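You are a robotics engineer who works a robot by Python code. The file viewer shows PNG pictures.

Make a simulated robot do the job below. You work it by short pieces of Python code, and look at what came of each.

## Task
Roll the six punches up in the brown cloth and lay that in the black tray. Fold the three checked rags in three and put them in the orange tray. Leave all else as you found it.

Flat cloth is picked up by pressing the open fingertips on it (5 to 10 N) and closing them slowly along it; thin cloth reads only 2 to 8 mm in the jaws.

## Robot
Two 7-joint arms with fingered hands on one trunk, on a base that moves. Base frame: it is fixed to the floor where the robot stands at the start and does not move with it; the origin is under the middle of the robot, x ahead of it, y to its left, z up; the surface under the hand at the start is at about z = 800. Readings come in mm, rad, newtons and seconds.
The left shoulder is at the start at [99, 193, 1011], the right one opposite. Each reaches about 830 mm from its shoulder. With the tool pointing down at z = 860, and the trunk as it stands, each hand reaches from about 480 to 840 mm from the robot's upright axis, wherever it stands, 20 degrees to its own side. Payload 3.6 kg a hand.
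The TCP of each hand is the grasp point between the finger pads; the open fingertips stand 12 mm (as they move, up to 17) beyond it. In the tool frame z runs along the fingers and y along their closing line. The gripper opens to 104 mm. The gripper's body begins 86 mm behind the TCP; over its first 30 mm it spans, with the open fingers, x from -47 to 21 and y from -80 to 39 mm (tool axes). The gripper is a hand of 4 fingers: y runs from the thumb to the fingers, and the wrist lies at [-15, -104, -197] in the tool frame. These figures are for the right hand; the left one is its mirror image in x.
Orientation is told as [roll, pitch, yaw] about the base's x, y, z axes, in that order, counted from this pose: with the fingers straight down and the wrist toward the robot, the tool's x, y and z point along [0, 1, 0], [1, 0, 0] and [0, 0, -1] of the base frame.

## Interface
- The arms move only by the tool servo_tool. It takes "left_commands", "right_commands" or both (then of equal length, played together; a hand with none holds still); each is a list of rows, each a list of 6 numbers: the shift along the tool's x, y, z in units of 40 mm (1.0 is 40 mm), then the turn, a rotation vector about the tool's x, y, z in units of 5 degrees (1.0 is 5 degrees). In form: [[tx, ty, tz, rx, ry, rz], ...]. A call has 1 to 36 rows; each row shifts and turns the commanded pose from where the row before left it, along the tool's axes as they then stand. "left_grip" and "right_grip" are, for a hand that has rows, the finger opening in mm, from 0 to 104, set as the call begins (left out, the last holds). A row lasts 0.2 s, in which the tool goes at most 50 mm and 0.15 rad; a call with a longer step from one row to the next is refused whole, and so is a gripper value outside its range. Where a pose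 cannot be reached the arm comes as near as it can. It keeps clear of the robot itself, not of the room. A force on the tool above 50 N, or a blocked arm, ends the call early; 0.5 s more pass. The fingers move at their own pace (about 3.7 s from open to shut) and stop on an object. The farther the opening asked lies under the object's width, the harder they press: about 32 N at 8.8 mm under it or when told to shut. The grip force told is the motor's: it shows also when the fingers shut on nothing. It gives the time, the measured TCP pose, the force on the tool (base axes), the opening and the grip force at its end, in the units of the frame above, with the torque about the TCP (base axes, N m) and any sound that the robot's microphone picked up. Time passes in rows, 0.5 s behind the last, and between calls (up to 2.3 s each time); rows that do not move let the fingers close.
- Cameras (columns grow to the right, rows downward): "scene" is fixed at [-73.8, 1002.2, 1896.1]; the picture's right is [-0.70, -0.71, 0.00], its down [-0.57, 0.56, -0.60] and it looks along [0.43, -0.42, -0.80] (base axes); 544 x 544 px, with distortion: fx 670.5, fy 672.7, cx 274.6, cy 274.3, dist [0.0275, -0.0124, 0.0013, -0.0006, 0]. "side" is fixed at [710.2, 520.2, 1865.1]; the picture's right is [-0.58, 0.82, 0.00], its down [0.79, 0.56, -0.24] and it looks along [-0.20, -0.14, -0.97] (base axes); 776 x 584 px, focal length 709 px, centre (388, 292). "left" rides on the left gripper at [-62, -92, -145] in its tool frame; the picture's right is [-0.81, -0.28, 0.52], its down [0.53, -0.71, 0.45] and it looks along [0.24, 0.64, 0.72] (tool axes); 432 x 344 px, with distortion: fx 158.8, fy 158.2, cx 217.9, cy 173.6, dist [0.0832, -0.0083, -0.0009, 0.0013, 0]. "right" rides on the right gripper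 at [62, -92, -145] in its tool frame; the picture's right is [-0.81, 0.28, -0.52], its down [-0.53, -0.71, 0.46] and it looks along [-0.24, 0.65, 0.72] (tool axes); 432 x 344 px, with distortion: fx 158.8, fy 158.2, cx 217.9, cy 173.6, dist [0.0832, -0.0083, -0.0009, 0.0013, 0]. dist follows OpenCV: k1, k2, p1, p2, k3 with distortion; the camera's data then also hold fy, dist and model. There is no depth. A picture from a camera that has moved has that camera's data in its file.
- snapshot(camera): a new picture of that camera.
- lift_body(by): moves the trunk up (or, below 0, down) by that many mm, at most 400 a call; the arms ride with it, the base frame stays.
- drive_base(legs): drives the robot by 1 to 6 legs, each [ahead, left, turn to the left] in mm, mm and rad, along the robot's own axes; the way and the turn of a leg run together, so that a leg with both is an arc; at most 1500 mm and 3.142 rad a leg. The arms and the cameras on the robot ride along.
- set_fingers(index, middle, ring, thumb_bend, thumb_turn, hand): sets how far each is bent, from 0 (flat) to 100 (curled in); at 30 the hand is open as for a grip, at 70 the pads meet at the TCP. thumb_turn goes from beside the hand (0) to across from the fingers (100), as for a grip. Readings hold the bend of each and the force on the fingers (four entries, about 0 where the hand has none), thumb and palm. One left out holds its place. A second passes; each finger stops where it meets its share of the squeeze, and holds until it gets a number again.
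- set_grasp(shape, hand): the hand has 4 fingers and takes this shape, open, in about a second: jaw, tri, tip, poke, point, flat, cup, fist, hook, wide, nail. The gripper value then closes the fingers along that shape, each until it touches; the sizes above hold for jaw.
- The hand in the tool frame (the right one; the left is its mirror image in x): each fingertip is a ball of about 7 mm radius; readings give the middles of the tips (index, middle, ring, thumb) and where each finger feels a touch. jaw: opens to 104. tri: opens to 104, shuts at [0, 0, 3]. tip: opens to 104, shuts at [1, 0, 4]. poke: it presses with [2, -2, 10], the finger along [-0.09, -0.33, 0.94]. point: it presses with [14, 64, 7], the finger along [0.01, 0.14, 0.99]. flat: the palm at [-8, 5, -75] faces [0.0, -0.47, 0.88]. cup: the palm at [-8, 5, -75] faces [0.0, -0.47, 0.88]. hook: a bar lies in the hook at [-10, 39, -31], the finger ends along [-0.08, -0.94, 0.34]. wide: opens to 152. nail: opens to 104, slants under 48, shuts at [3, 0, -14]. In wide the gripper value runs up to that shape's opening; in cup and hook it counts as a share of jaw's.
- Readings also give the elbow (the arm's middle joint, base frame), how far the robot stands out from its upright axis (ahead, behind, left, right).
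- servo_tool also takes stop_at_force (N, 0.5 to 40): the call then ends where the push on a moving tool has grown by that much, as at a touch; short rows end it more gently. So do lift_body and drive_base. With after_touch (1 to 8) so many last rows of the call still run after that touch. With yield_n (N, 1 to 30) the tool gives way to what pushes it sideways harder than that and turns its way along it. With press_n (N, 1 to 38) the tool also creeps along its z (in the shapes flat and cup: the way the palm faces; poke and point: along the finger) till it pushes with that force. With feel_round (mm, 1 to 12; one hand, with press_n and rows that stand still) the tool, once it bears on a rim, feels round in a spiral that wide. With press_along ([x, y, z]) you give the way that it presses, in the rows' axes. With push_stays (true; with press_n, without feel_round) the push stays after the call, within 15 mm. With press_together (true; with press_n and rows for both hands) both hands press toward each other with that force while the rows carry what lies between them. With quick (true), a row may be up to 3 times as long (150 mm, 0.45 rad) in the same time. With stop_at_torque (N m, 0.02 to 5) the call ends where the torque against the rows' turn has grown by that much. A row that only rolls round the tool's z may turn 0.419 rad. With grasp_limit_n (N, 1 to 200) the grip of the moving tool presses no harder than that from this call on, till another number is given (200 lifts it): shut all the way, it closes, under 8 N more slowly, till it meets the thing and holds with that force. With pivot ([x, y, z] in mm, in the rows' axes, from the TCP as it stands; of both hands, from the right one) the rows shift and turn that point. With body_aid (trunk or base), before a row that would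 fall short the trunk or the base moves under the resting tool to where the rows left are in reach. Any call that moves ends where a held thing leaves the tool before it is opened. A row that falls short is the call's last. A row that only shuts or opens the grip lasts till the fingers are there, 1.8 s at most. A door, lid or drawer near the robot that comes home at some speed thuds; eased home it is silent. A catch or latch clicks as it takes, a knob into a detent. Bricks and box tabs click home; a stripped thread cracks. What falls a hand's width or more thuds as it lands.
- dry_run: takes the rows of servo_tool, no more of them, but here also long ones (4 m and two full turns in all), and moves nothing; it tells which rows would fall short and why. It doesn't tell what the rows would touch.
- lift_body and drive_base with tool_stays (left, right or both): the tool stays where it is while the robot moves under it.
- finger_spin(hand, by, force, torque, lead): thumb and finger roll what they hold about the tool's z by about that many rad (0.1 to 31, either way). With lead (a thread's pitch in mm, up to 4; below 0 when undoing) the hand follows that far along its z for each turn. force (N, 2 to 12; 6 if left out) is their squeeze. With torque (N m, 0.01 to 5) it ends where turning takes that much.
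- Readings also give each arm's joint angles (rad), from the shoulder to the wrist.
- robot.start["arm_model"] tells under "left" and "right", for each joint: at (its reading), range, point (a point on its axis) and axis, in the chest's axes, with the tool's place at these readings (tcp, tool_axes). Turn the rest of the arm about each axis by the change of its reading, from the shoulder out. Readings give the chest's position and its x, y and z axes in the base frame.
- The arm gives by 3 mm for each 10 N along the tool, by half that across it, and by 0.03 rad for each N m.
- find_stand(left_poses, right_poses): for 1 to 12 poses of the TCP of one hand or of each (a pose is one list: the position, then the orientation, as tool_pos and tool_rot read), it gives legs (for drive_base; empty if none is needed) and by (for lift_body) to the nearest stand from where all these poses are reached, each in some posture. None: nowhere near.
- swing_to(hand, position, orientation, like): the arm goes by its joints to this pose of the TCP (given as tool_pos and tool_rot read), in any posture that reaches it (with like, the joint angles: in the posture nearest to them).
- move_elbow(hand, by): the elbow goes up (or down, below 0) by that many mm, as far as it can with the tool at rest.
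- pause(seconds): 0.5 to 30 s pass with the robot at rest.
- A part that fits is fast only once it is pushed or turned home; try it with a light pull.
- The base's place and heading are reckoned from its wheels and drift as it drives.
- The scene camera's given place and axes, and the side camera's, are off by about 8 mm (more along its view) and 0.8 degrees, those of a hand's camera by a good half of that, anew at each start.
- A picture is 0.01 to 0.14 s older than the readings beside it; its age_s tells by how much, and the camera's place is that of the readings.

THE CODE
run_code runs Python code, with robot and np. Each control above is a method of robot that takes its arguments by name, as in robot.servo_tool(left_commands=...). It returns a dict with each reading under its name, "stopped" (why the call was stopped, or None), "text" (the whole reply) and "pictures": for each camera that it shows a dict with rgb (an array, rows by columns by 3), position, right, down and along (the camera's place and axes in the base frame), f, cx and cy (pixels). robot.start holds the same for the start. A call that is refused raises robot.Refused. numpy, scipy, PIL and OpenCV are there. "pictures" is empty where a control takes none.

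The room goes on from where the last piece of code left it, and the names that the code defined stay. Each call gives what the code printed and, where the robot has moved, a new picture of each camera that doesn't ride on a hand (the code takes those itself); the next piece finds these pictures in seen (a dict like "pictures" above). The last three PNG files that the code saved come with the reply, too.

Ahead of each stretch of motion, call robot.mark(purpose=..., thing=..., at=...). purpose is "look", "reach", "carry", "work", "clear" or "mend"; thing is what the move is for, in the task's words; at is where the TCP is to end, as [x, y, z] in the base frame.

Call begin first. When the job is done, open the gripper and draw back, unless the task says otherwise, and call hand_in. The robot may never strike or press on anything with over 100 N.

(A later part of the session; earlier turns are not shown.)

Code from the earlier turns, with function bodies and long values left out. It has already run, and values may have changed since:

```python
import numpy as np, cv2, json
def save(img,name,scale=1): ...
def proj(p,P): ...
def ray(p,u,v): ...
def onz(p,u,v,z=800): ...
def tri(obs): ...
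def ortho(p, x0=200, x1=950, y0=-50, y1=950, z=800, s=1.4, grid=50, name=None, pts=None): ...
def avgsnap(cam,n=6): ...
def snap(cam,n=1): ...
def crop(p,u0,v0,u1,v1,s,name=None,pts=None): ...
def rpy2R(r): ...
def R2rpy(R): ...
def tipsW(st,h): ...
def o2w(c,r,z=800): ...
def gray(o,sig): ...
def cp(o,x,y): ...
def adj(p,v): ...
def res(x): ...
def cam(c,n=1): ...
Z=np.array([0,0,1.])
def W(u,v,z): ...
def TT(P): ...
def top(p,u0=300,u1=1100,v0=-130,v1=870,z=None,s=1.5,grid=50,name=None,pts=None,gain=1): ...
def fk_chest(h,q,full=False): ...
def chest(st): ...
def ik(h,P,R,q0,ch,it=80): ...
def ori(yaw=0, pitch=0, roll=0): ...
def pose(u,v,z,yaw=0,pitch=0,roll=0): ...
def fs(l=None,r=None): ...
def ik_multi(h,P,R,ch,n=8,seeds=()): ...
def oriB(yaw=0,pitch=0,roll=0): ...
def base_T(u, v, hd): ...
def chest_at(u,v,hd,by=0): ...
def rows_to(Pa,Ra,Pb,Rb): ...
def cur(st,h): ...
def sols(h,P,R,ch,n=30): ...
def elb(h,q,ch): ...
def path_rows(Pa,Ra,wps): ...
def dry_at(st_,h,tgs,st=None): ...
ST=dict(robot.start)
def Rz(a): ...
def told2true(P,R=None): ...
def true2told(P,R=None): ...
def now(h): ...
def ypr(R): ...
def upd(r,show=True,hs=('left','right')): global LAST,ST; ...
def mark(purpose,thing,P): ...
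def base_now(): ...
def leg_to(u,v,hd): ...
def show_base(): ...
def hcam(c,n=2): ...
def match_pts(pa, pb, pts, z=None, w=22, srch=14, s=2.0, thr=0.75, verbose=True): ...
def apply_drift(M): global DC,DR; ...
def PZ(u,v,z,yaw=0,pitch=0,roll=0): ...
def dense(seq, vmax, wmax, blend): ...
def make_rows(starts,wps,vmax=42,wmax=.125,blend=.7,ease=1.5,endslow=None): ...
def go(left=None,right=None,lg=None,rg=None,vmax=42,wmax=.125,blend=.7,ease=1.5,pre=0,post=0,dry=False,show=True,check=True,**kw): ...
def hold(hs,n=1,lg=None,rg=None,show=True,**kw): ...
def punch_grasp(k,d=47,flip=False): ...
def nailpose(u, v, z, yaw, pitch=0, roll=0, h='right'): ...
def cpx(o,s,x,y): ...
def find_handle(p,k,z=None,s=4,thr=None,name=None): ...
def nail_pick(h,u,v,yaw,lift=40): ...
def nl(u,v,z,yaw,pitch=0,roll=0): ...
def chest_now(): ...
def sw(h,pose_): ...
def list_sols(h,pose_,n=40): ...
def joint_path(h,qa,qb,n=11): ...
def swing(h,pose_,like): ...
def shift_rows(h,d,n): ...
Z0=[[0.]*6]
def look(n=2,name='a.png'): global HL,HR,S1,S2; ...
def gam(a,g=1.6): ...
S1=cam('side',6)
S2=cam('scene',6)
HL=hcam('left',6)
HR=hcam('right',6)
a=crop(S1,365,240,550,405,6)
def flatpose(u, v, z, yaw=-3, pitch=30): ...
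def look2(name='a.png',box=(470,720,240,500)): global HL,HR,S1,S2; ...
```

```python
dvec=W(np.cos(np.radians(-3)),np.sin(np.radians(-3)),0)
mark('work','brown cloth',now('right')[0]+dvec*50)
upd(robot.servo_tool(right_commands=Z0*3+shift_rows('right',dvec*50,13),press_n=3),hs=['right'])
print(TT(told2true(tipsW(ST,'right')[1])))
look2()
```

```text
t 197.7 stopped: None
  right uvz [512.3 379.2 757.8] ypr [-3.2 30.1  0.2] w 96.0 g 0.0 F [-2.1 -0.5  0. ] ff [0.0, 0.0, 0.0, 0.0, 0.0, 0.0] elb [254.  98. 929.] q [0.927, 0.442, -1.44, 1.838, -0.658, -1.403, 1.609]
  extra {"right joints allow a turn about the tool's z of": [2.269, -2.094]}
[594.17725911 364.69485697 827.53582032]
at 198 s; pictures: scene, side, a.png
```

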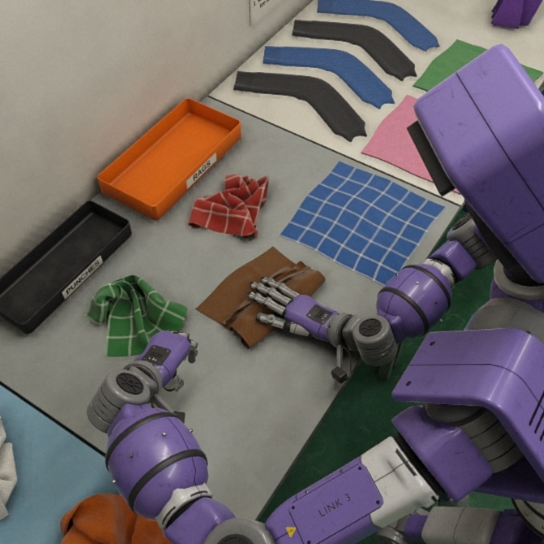

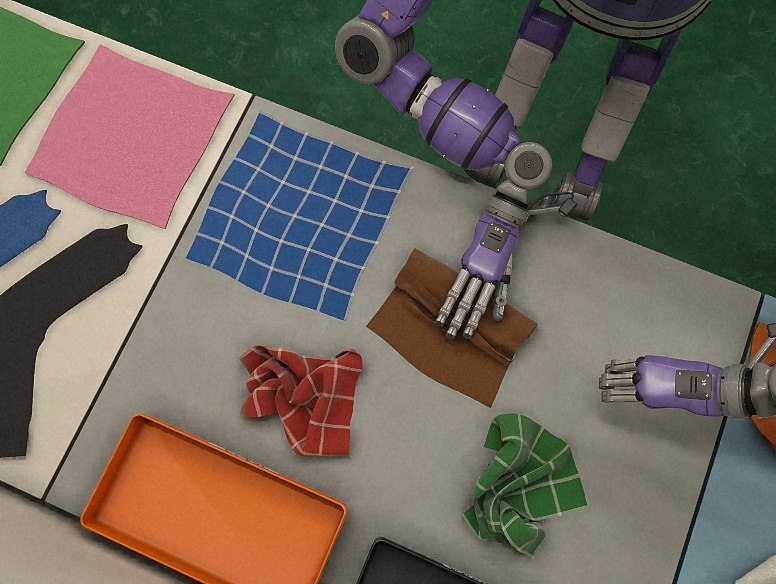

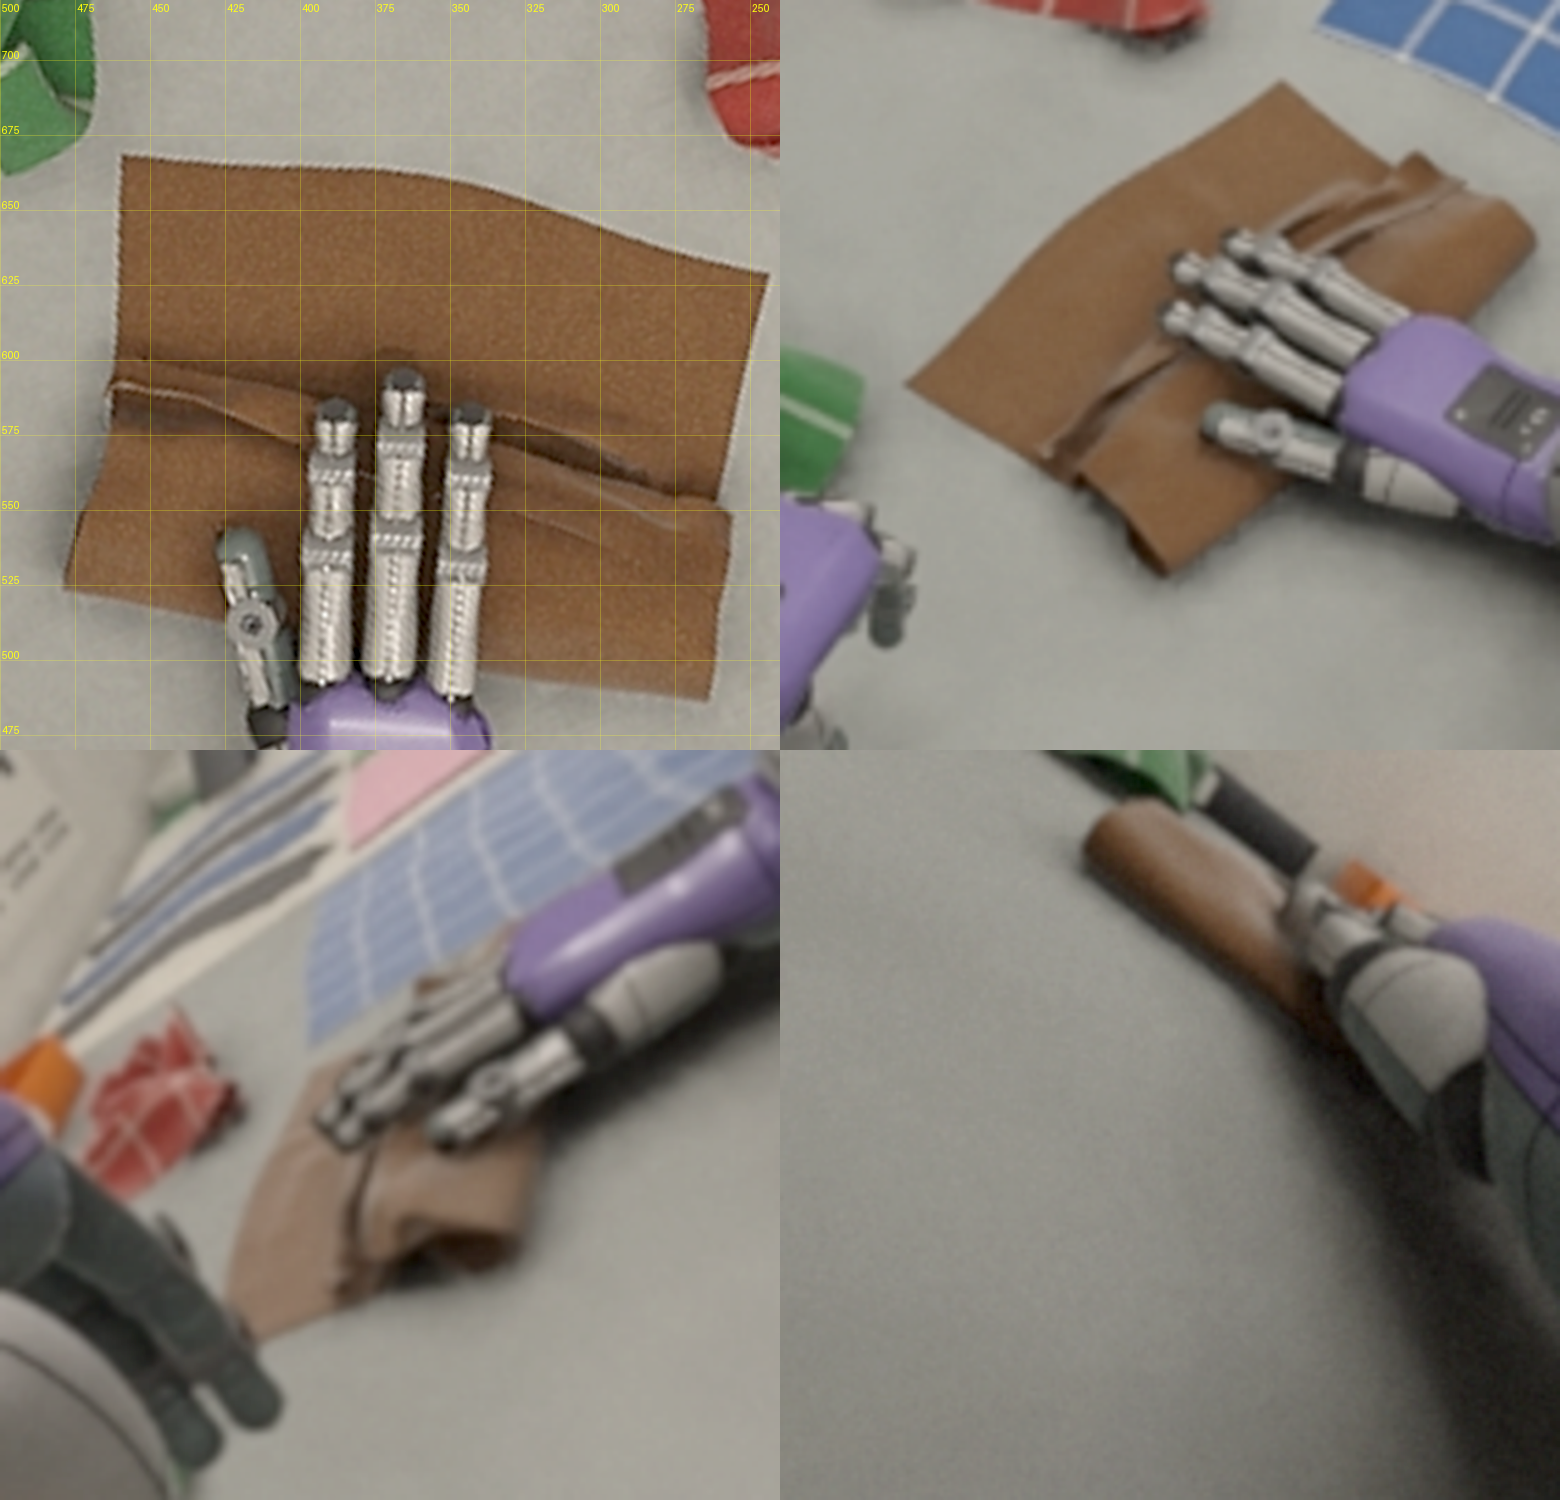

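```python
hd=-8.5;A_=np.array([np.cos(np.radians(hd)),np.sin(np.radians(hd))]);B_=np.array([-A_[1],A_[0]]);O_=np.array([505,371.])
def AB(a,b,z,yaw=0,pitch=0,roll=0):
    q=O_+A_*(a-505)+B_*b;return PZ(q[0],q[1],z,hd+yaw,pitch,roll)
P,R=now('right')
mark('mend','brown cloth',AB(620,-85,870)[0])
go(left=[PZ(575,600,880,-72,14),AB(625,88,872,-6)],right=[(P+Z*35,R),AB(610,-85,872,6,3)],lg=24,vmax=28,blend=.5)
upd(robot.set_grasp(shape='jaw',hand='right'),show=False)
look(3)
save(gam(top(S1,460,700,220,500,z=803,s=4.5,grid=25),1.4),'b.png')
save(gam(np.hstack([top(HL,460,700,220,500,z=803,s=3.4,grid=25),top(HR,460,700,220,500,z=803,s=3.4,grid=25)]),1.4),'c.png')
```

```text
t 200.7 stopped: None
  left uvz [636.9 440.5 872.3] ypr [-14.7  -0.1   0. ] w 23.9 g 0.0 F [-0.4 -0.1 -0.3] ff [0.0, 0.0, 0.0, 0.0, 0.0, 0.0] elb [ 367.  712. 1042.] q [1.454, 0.483, -1.152, 1.642, 0.621, -1.25, 0.801]
  right uvz [596.4 270.8 872.3] ypr [-2.6  2.9  0.1] w 96.0 g 0.0 F [-0.6 -0.2  0. ] ff [0.1, 0.1, 0.0, 0.1, 0.0, 0.0] elb [ 316.   26. 1028.] q [1.295, 0.693, -1.059, 1.936, 0.44, -1.412, 1.089]
  extra {"left joints allow a turn about the tool's z of": [1.745, -2.094], "right joints allow a turn about the tool's z of": [0.873, -3.665]}
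at 202 s; pictures: scene, side, a.png, b.png, c.png
```

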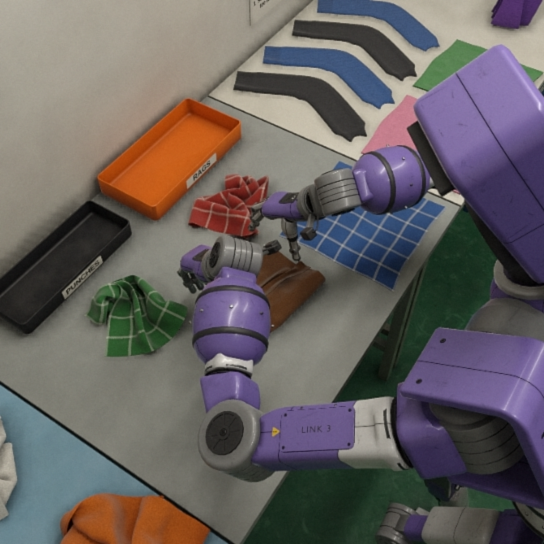

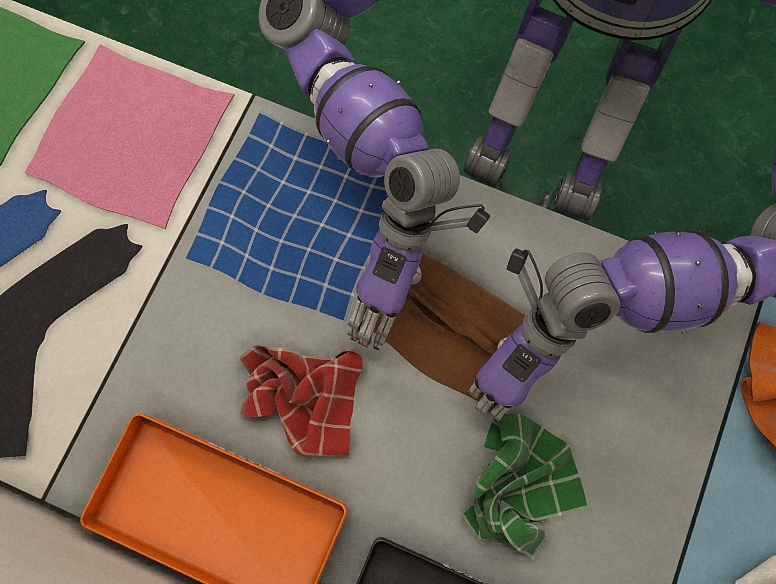

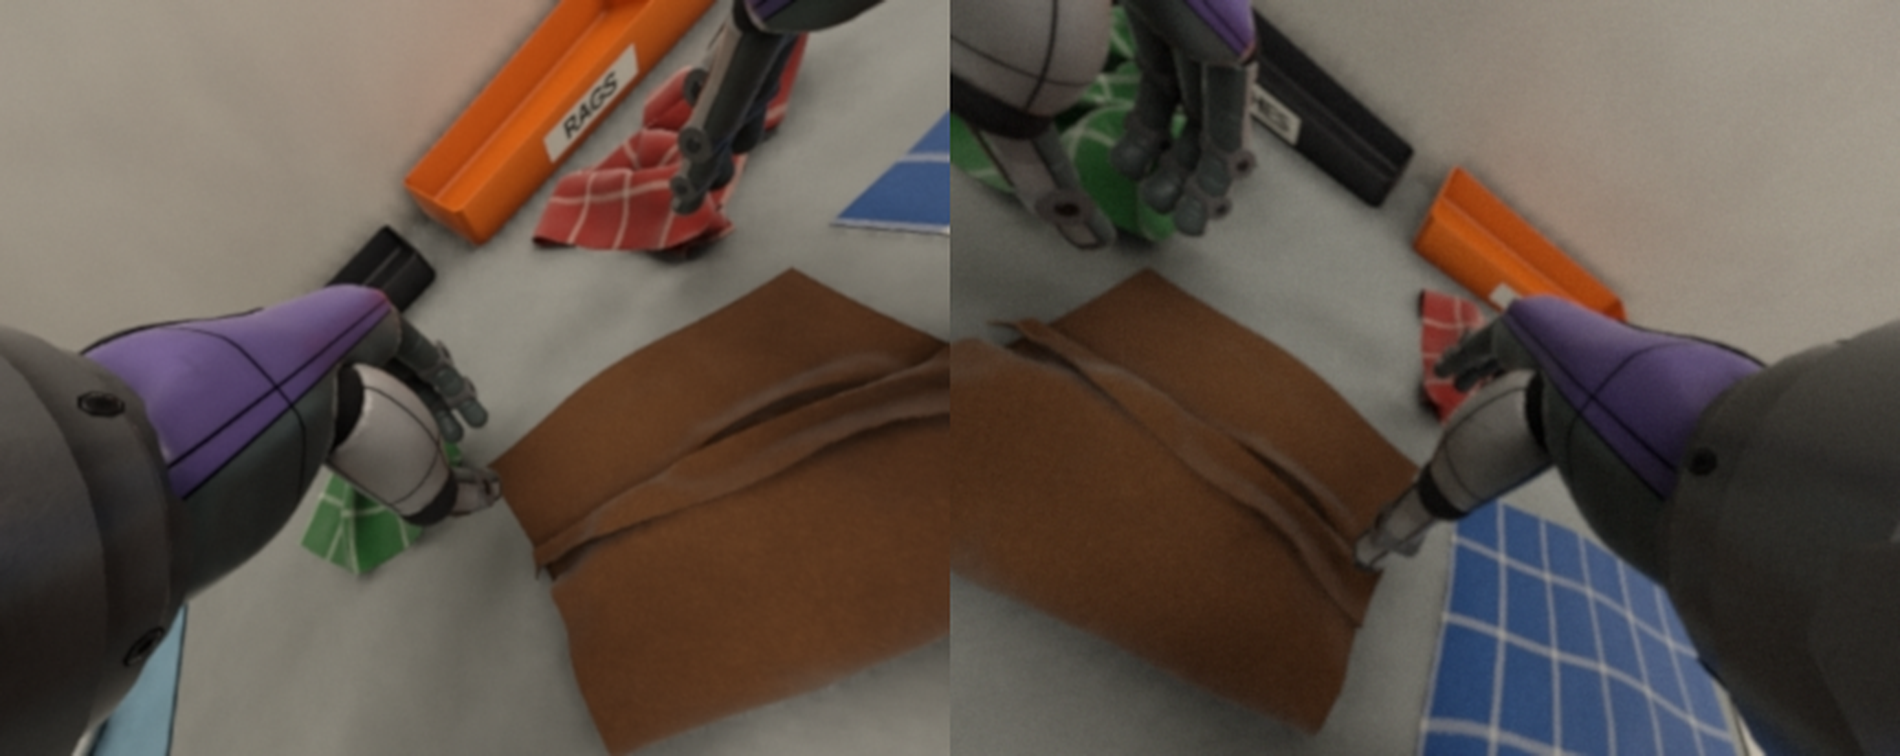

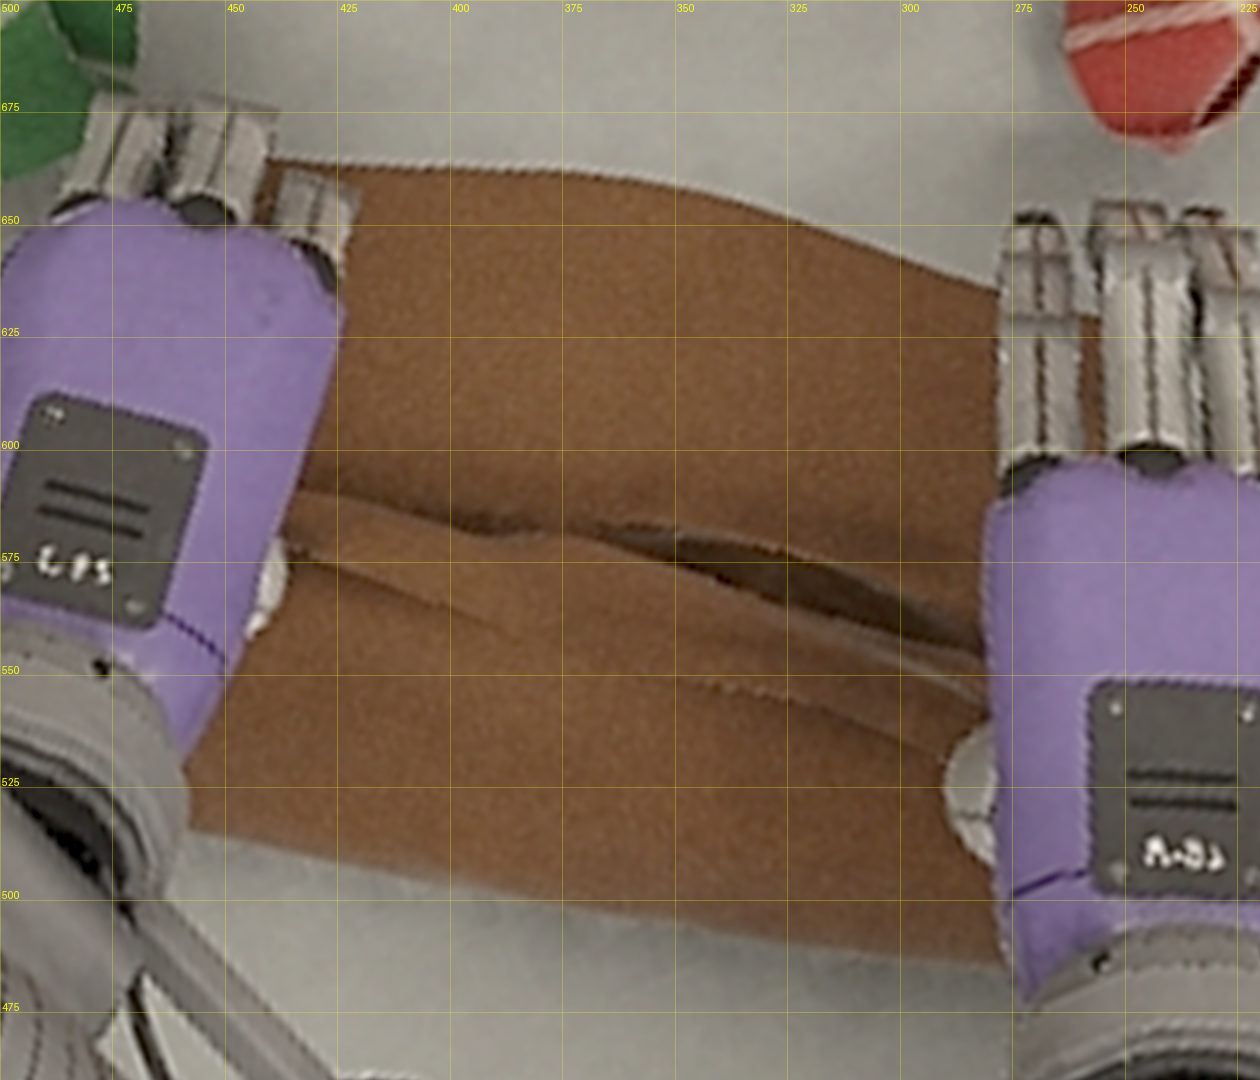

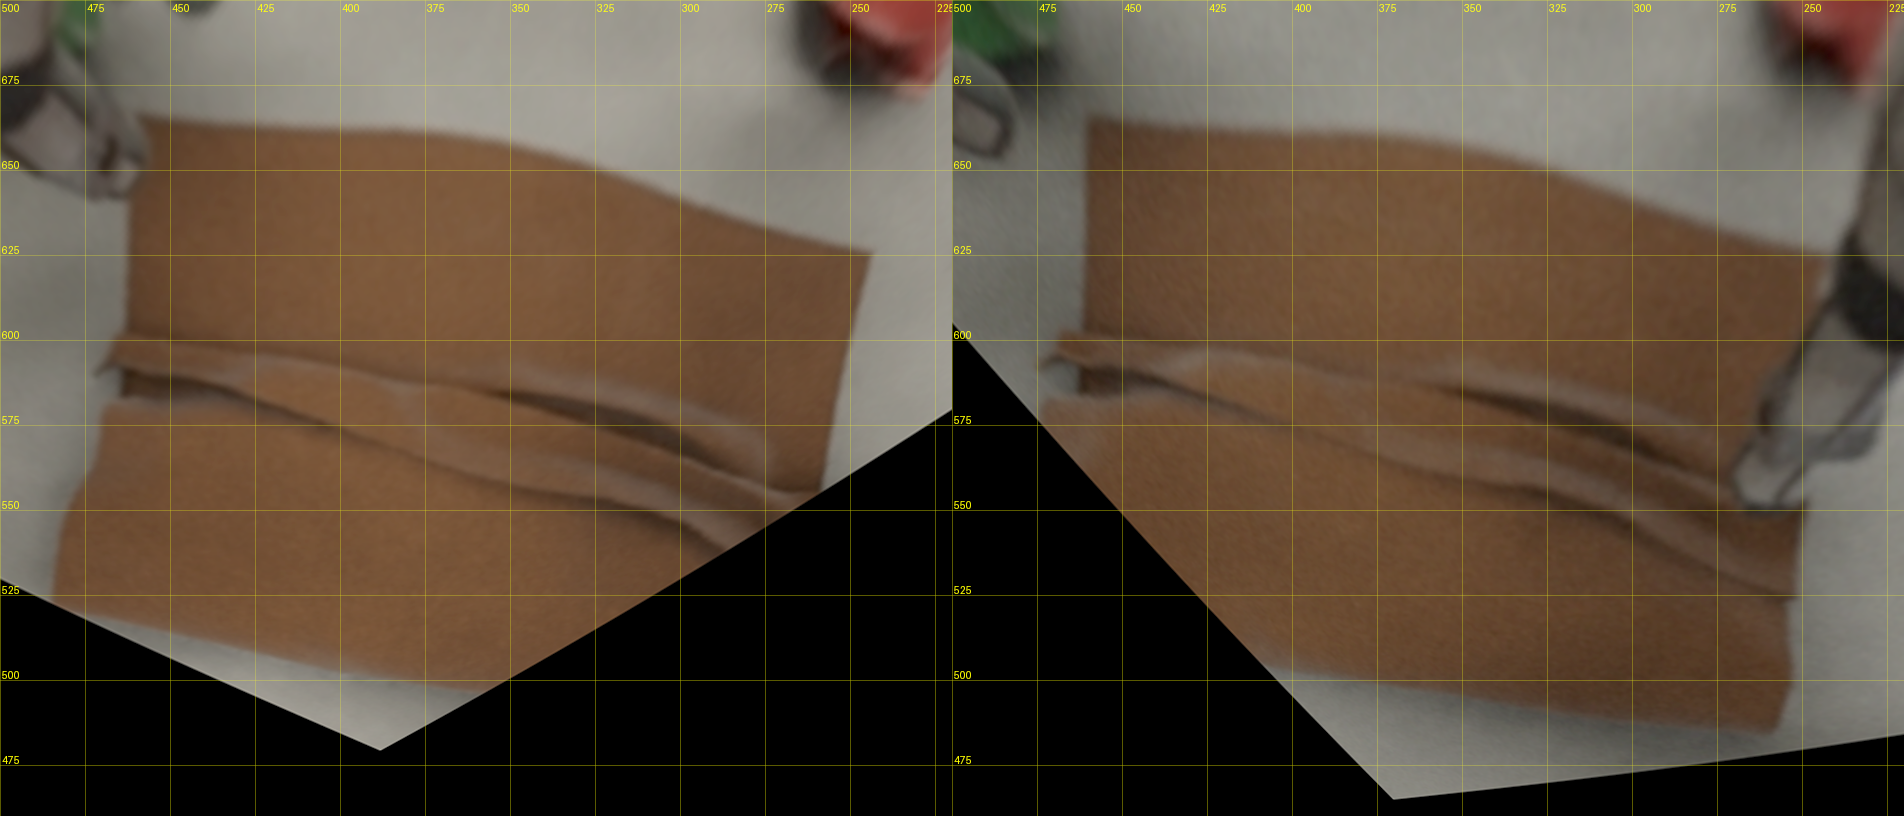

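```python
mark('reach','brown cloth',W(606,272,813))
go(left=[PZ(638,434,835,-12),PZ(638,434,817,-12)],right=[PZ(606,272,835,-3),PZ(606,272,817,-3)],lg=26,rg=26,vmax=5,ease=0,show=False)
hold(['left','right'],5,press_n=7)
mark('work','brown cloth',W(595,273,812))
d=W(A_[0],A_[1],0)
upd(robot.servo_tool(left_commands=shift_rows('left',-d*11,5)+Z0*3,right_commands=shift_rows('right',-d*11,5)+Z0*3,left_grip=0,right_grip=0,press_n=7))
(PL,RL),(PR,RR)=now('left'),now('right')
go(left=[(PL+Z*10-d*2,RL),(PL+Z*32-d*14,RL)],right=[(PR+Z*10-d*2,RR),(PR+Z*32-d*14,RR)],vmax=8,ease=0)
look()
```

```text
t 206.1 stopped: None
  left uvz [639.3 434.1 812.6] ypr [-11.6   0.3  -0. ] w 24.8 g 0.0 F [-0.7 -0.1  9.3] ff [0.1, 0.1, 0.1, 0.0, 0.0, 0.0] elb [ 358.  694. 1015.] q [1.36, 0.424, -1.18, 1.524, 0.489, -1.152, 0.86]
  right uvz [606.3 272.  812.7] ypr [-3.2  0.2  0. ] w 25.6 g 0.0 F [-0.8 -0.4  7.8] ff [0.1, 0.1, 0.0, 0.1, 0.0, 0.0] elb [ 314.   43. 1008.] q [1.234, 0.628, -1.084, 1.758, 0.396, -1.293, 1.065]
  extra {'left_mean force': [-0.41, -0.18, 5.15], 'right_mean force': [-0.49, -0.5, 4.73], "left joints allow a turn about the tool's z of": [1.571, -1.396], "right joints allow a turn about the tool's z of": [1.222, -2.443]}
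t 208.1 stopped: None
  left uvz [628.9 435.6 813.2] ypr [-11.6   0.4   0.2] w 0.0 g 29.7 F [ 0.4 -0.9  6.6] ff [0.0, 0.0, 0.0, 0.0, 0.1, 0.1] elb [ 352.  701. 1012.] q [1.342, 0.445, -1.178, 1.581, 0.469, -1.176, 0.883]
  right uvz [595.6 273.9 812.9] ypr [-3.1  0.3 -0.1] w 0.0 g 30.0 F [1.6 0.7 6.2] ff [0.0, 0.1, 0.1, 0.1, 0.1, 0.1] elb [ 309.   40. 1006.] q [1.215, 0.641, -1.084, 1.805, 0.38, -1.318, 1.084]
  extra {'left_mean force': [0.78, -0.84, 7.87], 'right_mean force': [1.14, 0.01, 7.33], "left joints allow a turn about the tool's z of": [1.745, -1.396], "right joints allow a turn about the tool's z of": [2.443, -2.618]}
t 209.9 stopped: None
  left uvz [614.2 438.1 841.3] ypr [-11.6   0.1   0.2] w 0.0 g 29.9 F [-0.4 -0.3 -0.3] ff [0.1, 0.1, 0.0, 0.0, 0.1, 0.1] elb [ 352.  712. 1019.] q [1.356, 0.483, -1.154, 1.702, 0.497, -1.274, 0.899]
  right uvz [580.8 275.2 841.6] ypr [-3.3  0.  -0.1] w 0.0 g 3.8 F [-0.2 -0.4  0. ] ff [0.0, 0.1, 0.0, 0.0, 0.0, 0.0] elb [ 308.   32. 1012.] q [1.229, 0.67, -1.058, 1.916, 0.414, -1.415, 1.094]
  extra {"left joints allow a turn about the tool's z of": [2.094, -2.094], "right joints allow a turn about the tool's z of": [0.873, -3.665]}
at 212 s; pictures: scene, side, a.png
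```

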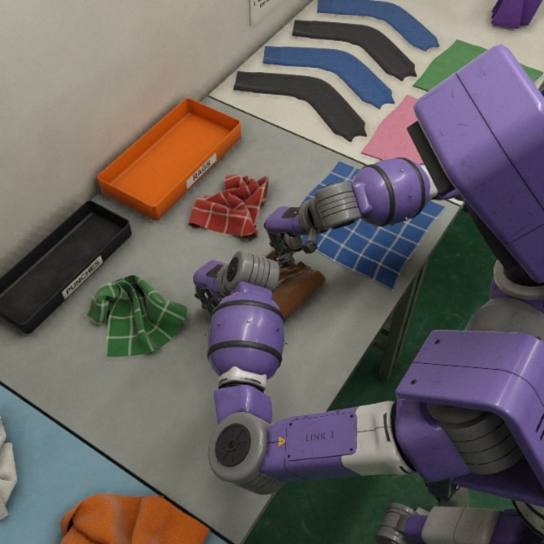

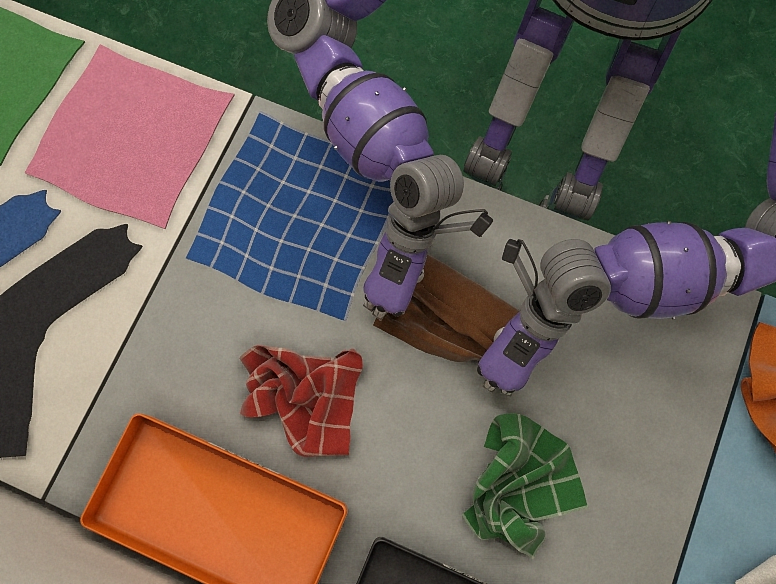

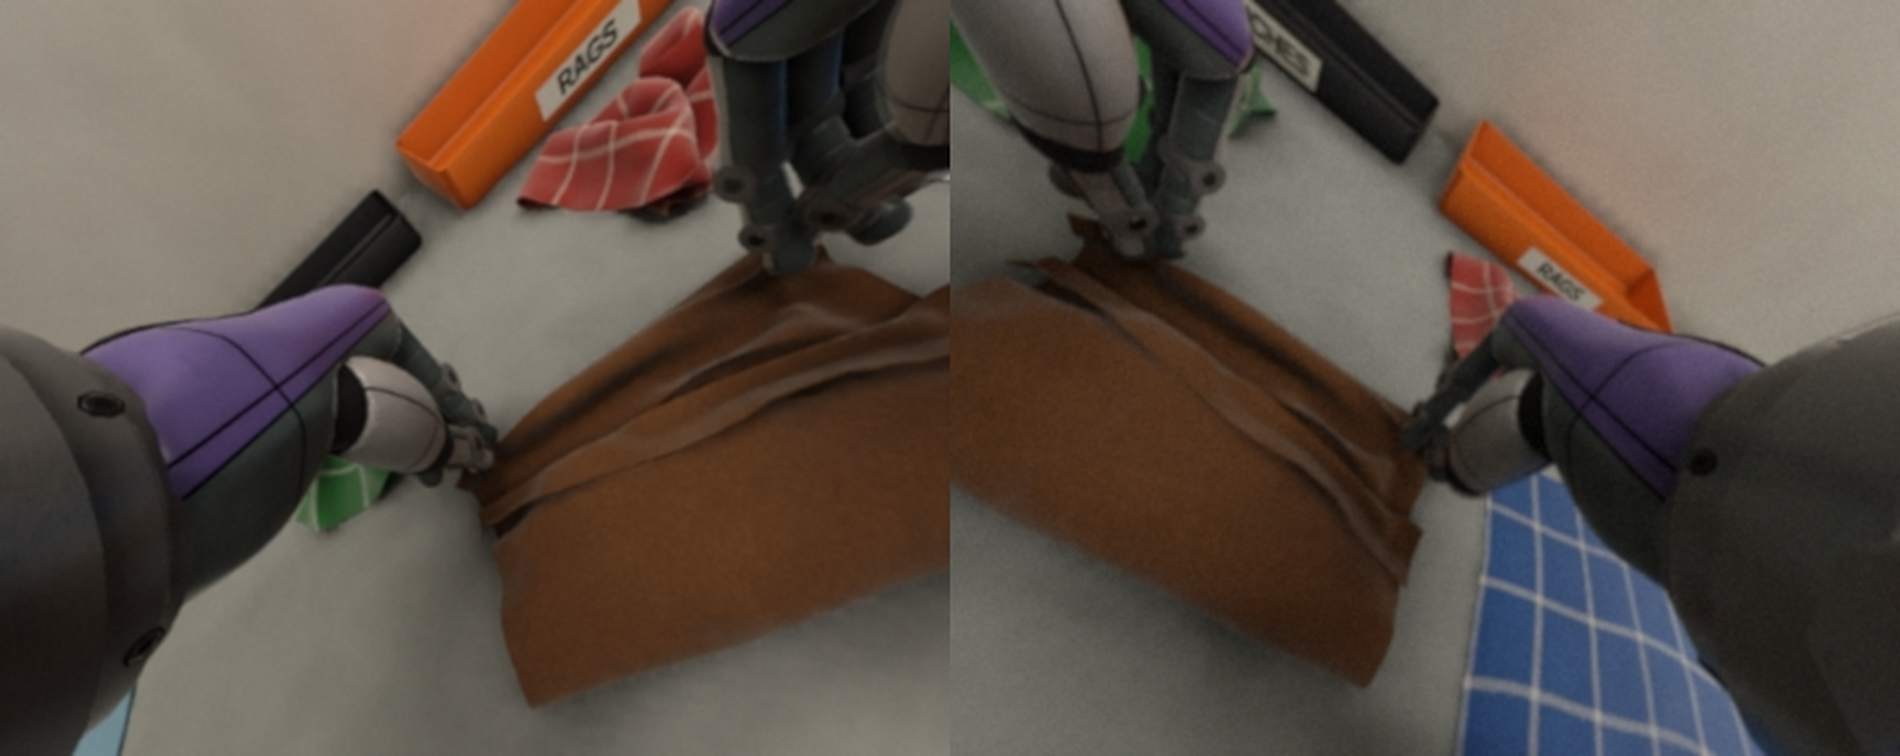

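```python
print(ST['left_fingertips'],ST['left_bend']);print(ST['right_fingertips'],ST['right_bend'])
HL=hcam('left',5);HR=hcam('right',5);S1=cam('side',4)
save(gam(np.hstack([crop(HL,280,50,432,190,6),crop(HR,20,50,172,190,6)]),1.7),'a.png')
save(gam(top(S1,460,700,220,500,z=805,s=4.5,grid=25),1.4),'b.png')
```

```text
[[-7.1, 6.6, 4.8], [10.0, 2.6, 3.8], [28.5, -0.9, 0.6], [-0.1, -4.0, 3.8]] [66.0, 71.0, 72.0, 70.0, 100.0]
[[7.9, 4.4, 3.2], [-10.6, -5.0, -0.5], [-27.2, 4.2, -0.2], [0.0, 12.6, -4.4]] [71.0, 74.0, 71.0, 72.0, 100.0]
at 212 s; pictures: a.png, b.png
```

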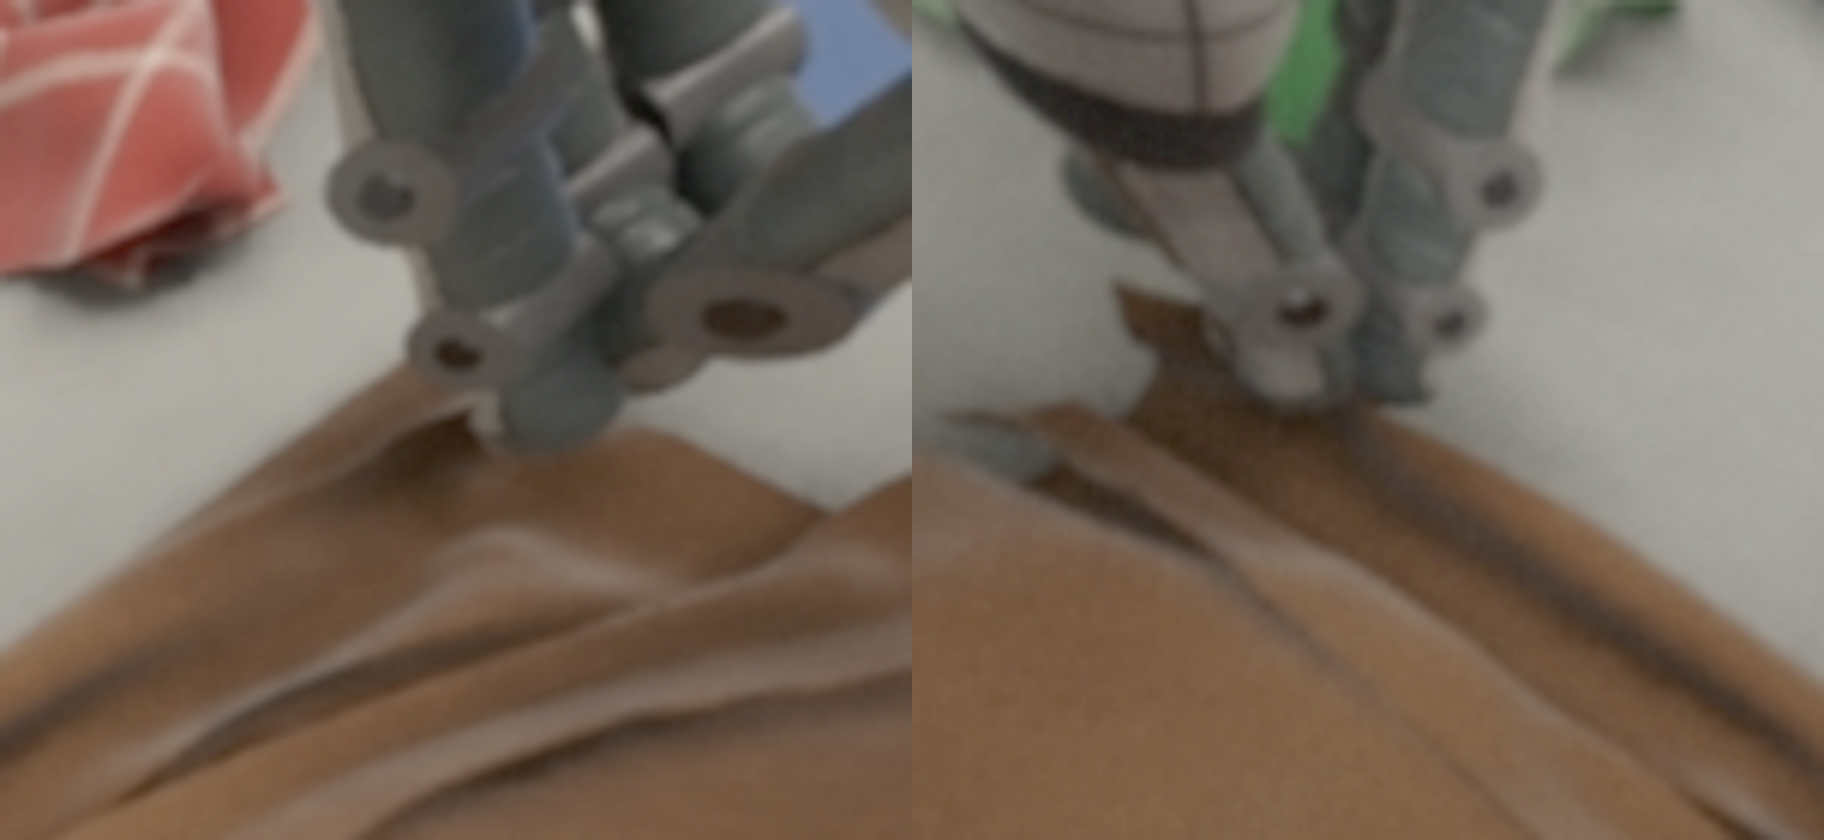

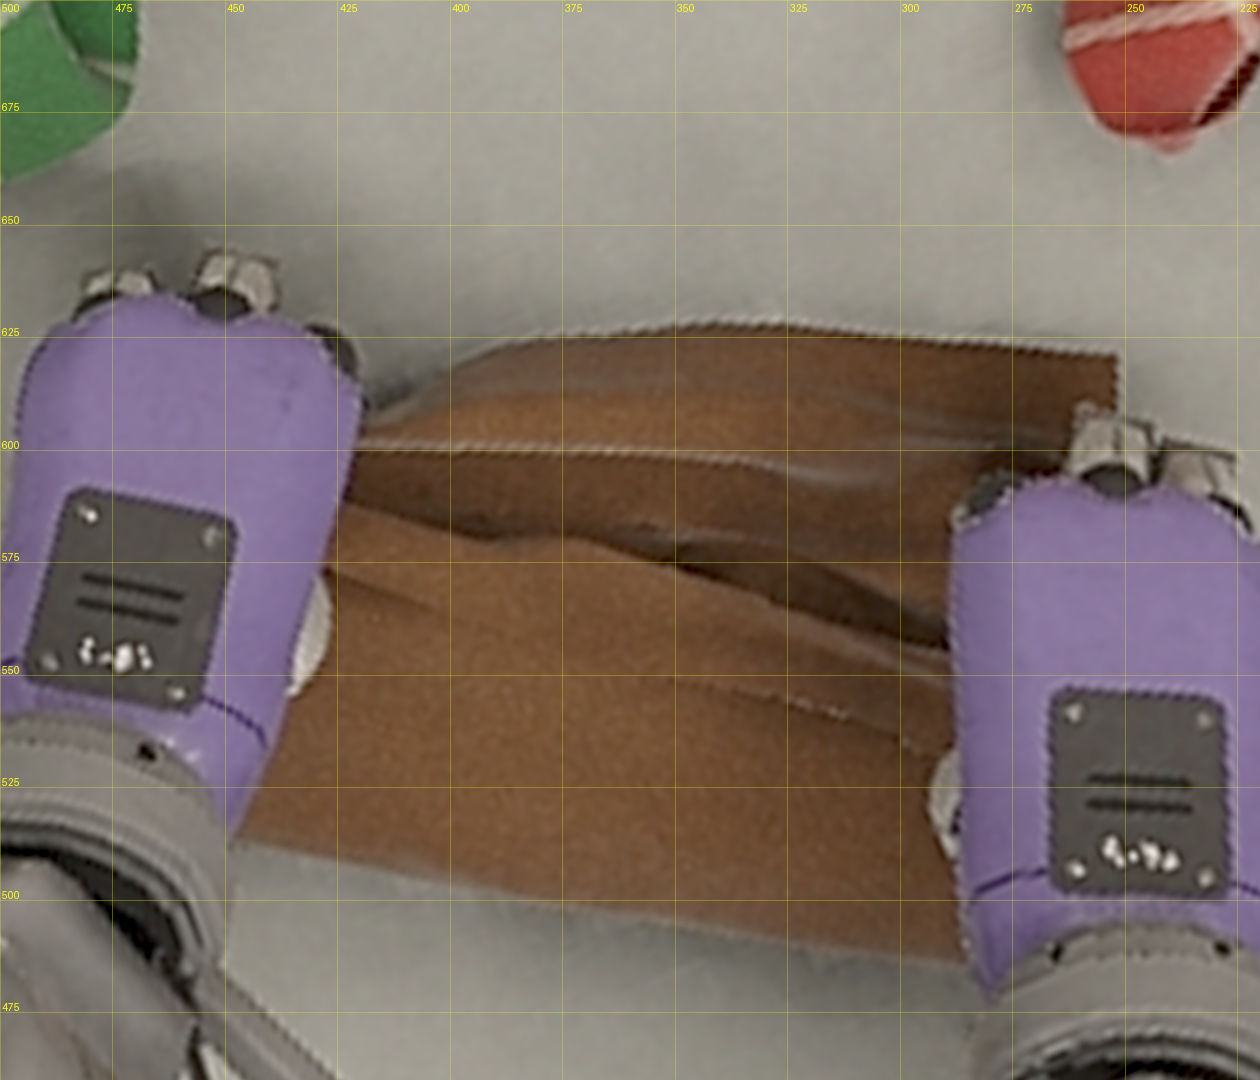

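```python
mark('mend','brown cloth',W(596,278,813))
go(right=[PZ(596,278,836,-3),PZ(596,278,817,-3)],rg=28,vmax=4,ease=0,pre=3,show=False,grasp_limit_n=15)
print(ST['right_fingertips'])
hold(['right'],5,press_n=7)
upd(robot.servo_tool(right_commands=shift_rows('right',-d*4,5)+Z0*3,right_grip=0,press_n=7),hs=['right'])
print(ST['right_fingertips'])
PR,RR=now('right')
go(right=[(PR+Z*10-d*2,RR),(PR+Z*30-d*10,RR)],vmax=8,ease=0)
print(ST['right_fingertips'])
look()
```

```text
[[5.5, 21.2, 4.0], [-11.0, 21.3, 3.8], [-27.3, 22.0, 0.1], [-1.8, -20.9, 2.9]]
t 217.2 stopped: None
  right uvz [597.3 277.9 812.2] ypr [-2.8  0.3 -0.1] w 30.9 g 9.1 F [-0.3 -1.3  5.1] ff [0.0, 0.1, 0.1, 0.1, 0.0, 0.0] elb [ 310.   44. 1002.] q [1.206, 0.625, -1.07, 1.796, 0.374, -1.319, 1.068]
  extra {'left_mean force': [-0.21, -0.53, -0.2], 'right_mean force': [-0.52, -0.82, 4.36], "right joints allow a turn about the tool's z of": [0.698, -2.443]}
t 219.8 stopped: None
  right uvz [594.3 278.9 812.3] ypr [-2.7  0.5  0.1] w 4.2 g 15.4 F [ 1.5 -0.9  7.8] ff [0.0, 0.1, 0.1, 0.0, 0.0, 0.0] elb [ 307.   42. 1001.] q [1.199, 0.628, -1.068, 1.81, 0.365, -1.321, 1.075]
  extra {'left_mean force': [-0.26, -0.57, -0.21], 'right_mean force': [1.58, 0.08, 7.71], "right joints allow a turn about the tool's z of": [0.698, -2.618]}
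[[5.6, 9.1, 4.4], [-11.3, 5.8, 2.8], [-26.7, 3.4, 1.0], [1.8, -4.0, 1.3]]
t 221.0 stopped: None
  right uvz [582.3 280.3 838.2] ypr [-2.7 -0.  -0.1] w 4.0 g 15.4 F [-0.5 -0.2  0. ] ff [0.1, 0.1, 0.1, 0.0, 0.1, 0.0] elb [ 308.   37. 1007.] q [1.215, 0.648, -1.044, 1.901, 0.4, -1.412, 1.077]
  extra {"right joints allow a turn about the tool's z of": [0.873, -3.491]}
[[5.6, 9.1, 4.4], [-10.7, 5.7, 2.3], [-26.7, 3.4, 1.0], [1.8, -4.0, 1.3]]
at 221 s; pictures: scene, side, a.png
```

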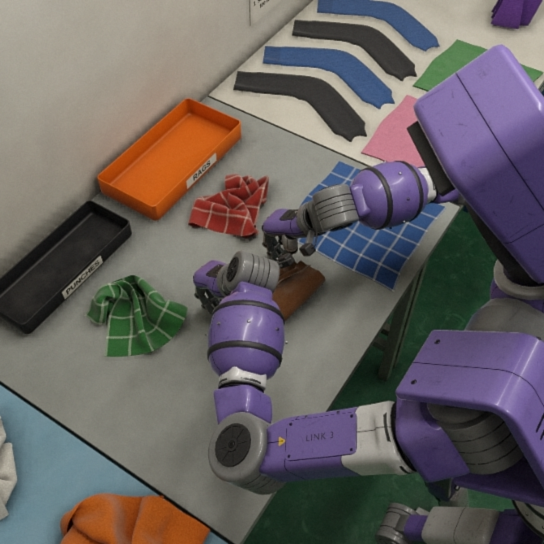

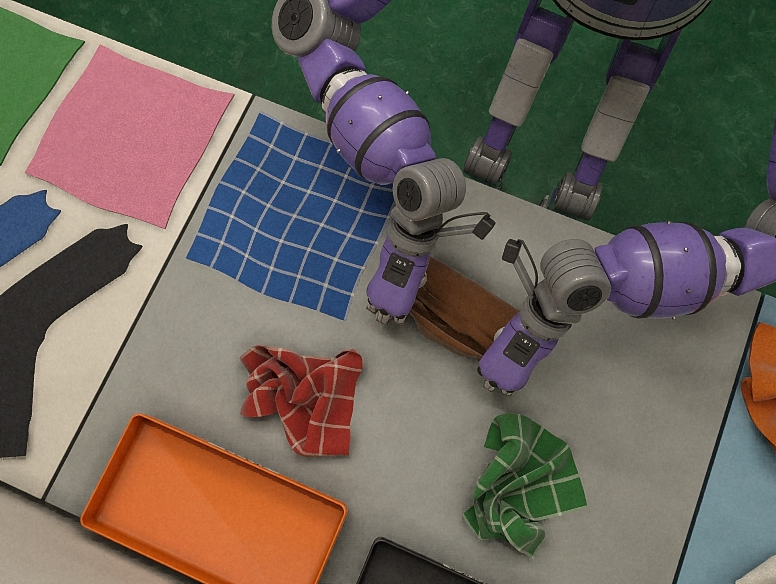

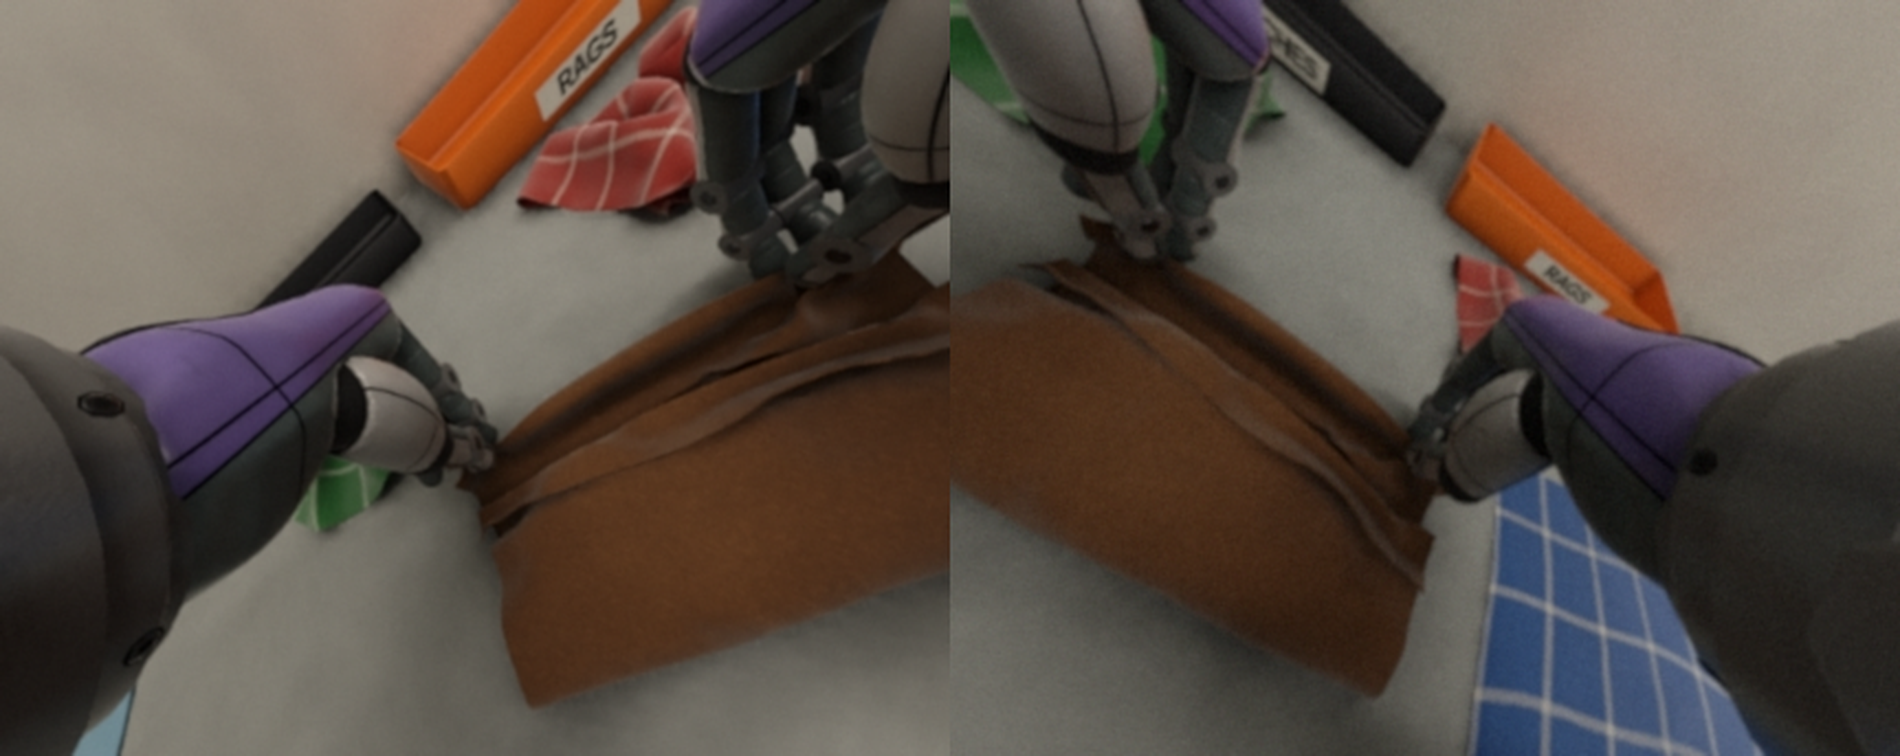

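```python
def LR(a,z,pitch=0,dl=4): return AB(a+dl,82.5,z,-3.1,pitch),AB(a-dl,-78.8,z,5.8,pitch)
wp=[LR(584,872),LR(552,896),LR(528,902)]
mark('work','brown cloth',wp[-1][1][0])
go(left=[w[0] for w in wp],right=[w[1] for w in wp],vmax=8,ease=0,grasp_limit_n=18)
look()
save(gam(np.hstack([top(S1,440,680,220,500,z=815,s=3.5,grid=25),crop(S2,210,230,340,350,7)]),1.4),'b.png')
```

```text
t 224.0 stopped: None
  left uvz [544.1 449.1 902. ] ypr [-11.6  -0.1  -0.3] w 0.0 g 17.5 F [-0.2 -0.9 -0.4] ff [0.0, 0.1, 0.0, 0.0, 0.0, 0.1] elb [ 338.  745. 1029.] q [1.347, 0.599, -1.091, 2.077, 0.546, -1.524, 1.0]
  right uvz [512.9 290.  902.4] ypr [-2.7 -0.  -0.1] w 0.0 g 17.9 F [ 0.1  0.3 -0.7] ff [0.0, 0.0, 0.1, 0.0, 0.0, 0.0] elb [ 305.   22. 1019.] q [1.23, 0.705, -1.009, 2.246, 0.457, -1.696, 1.183]
  extra {"left joints allow a turn about the tool's z of": [3.84, -1.92], "right joints allow a turn about the tool's z of": [0.873, -4.189]}
at 225 s; pictures: scene, side, a.png, b.png
```

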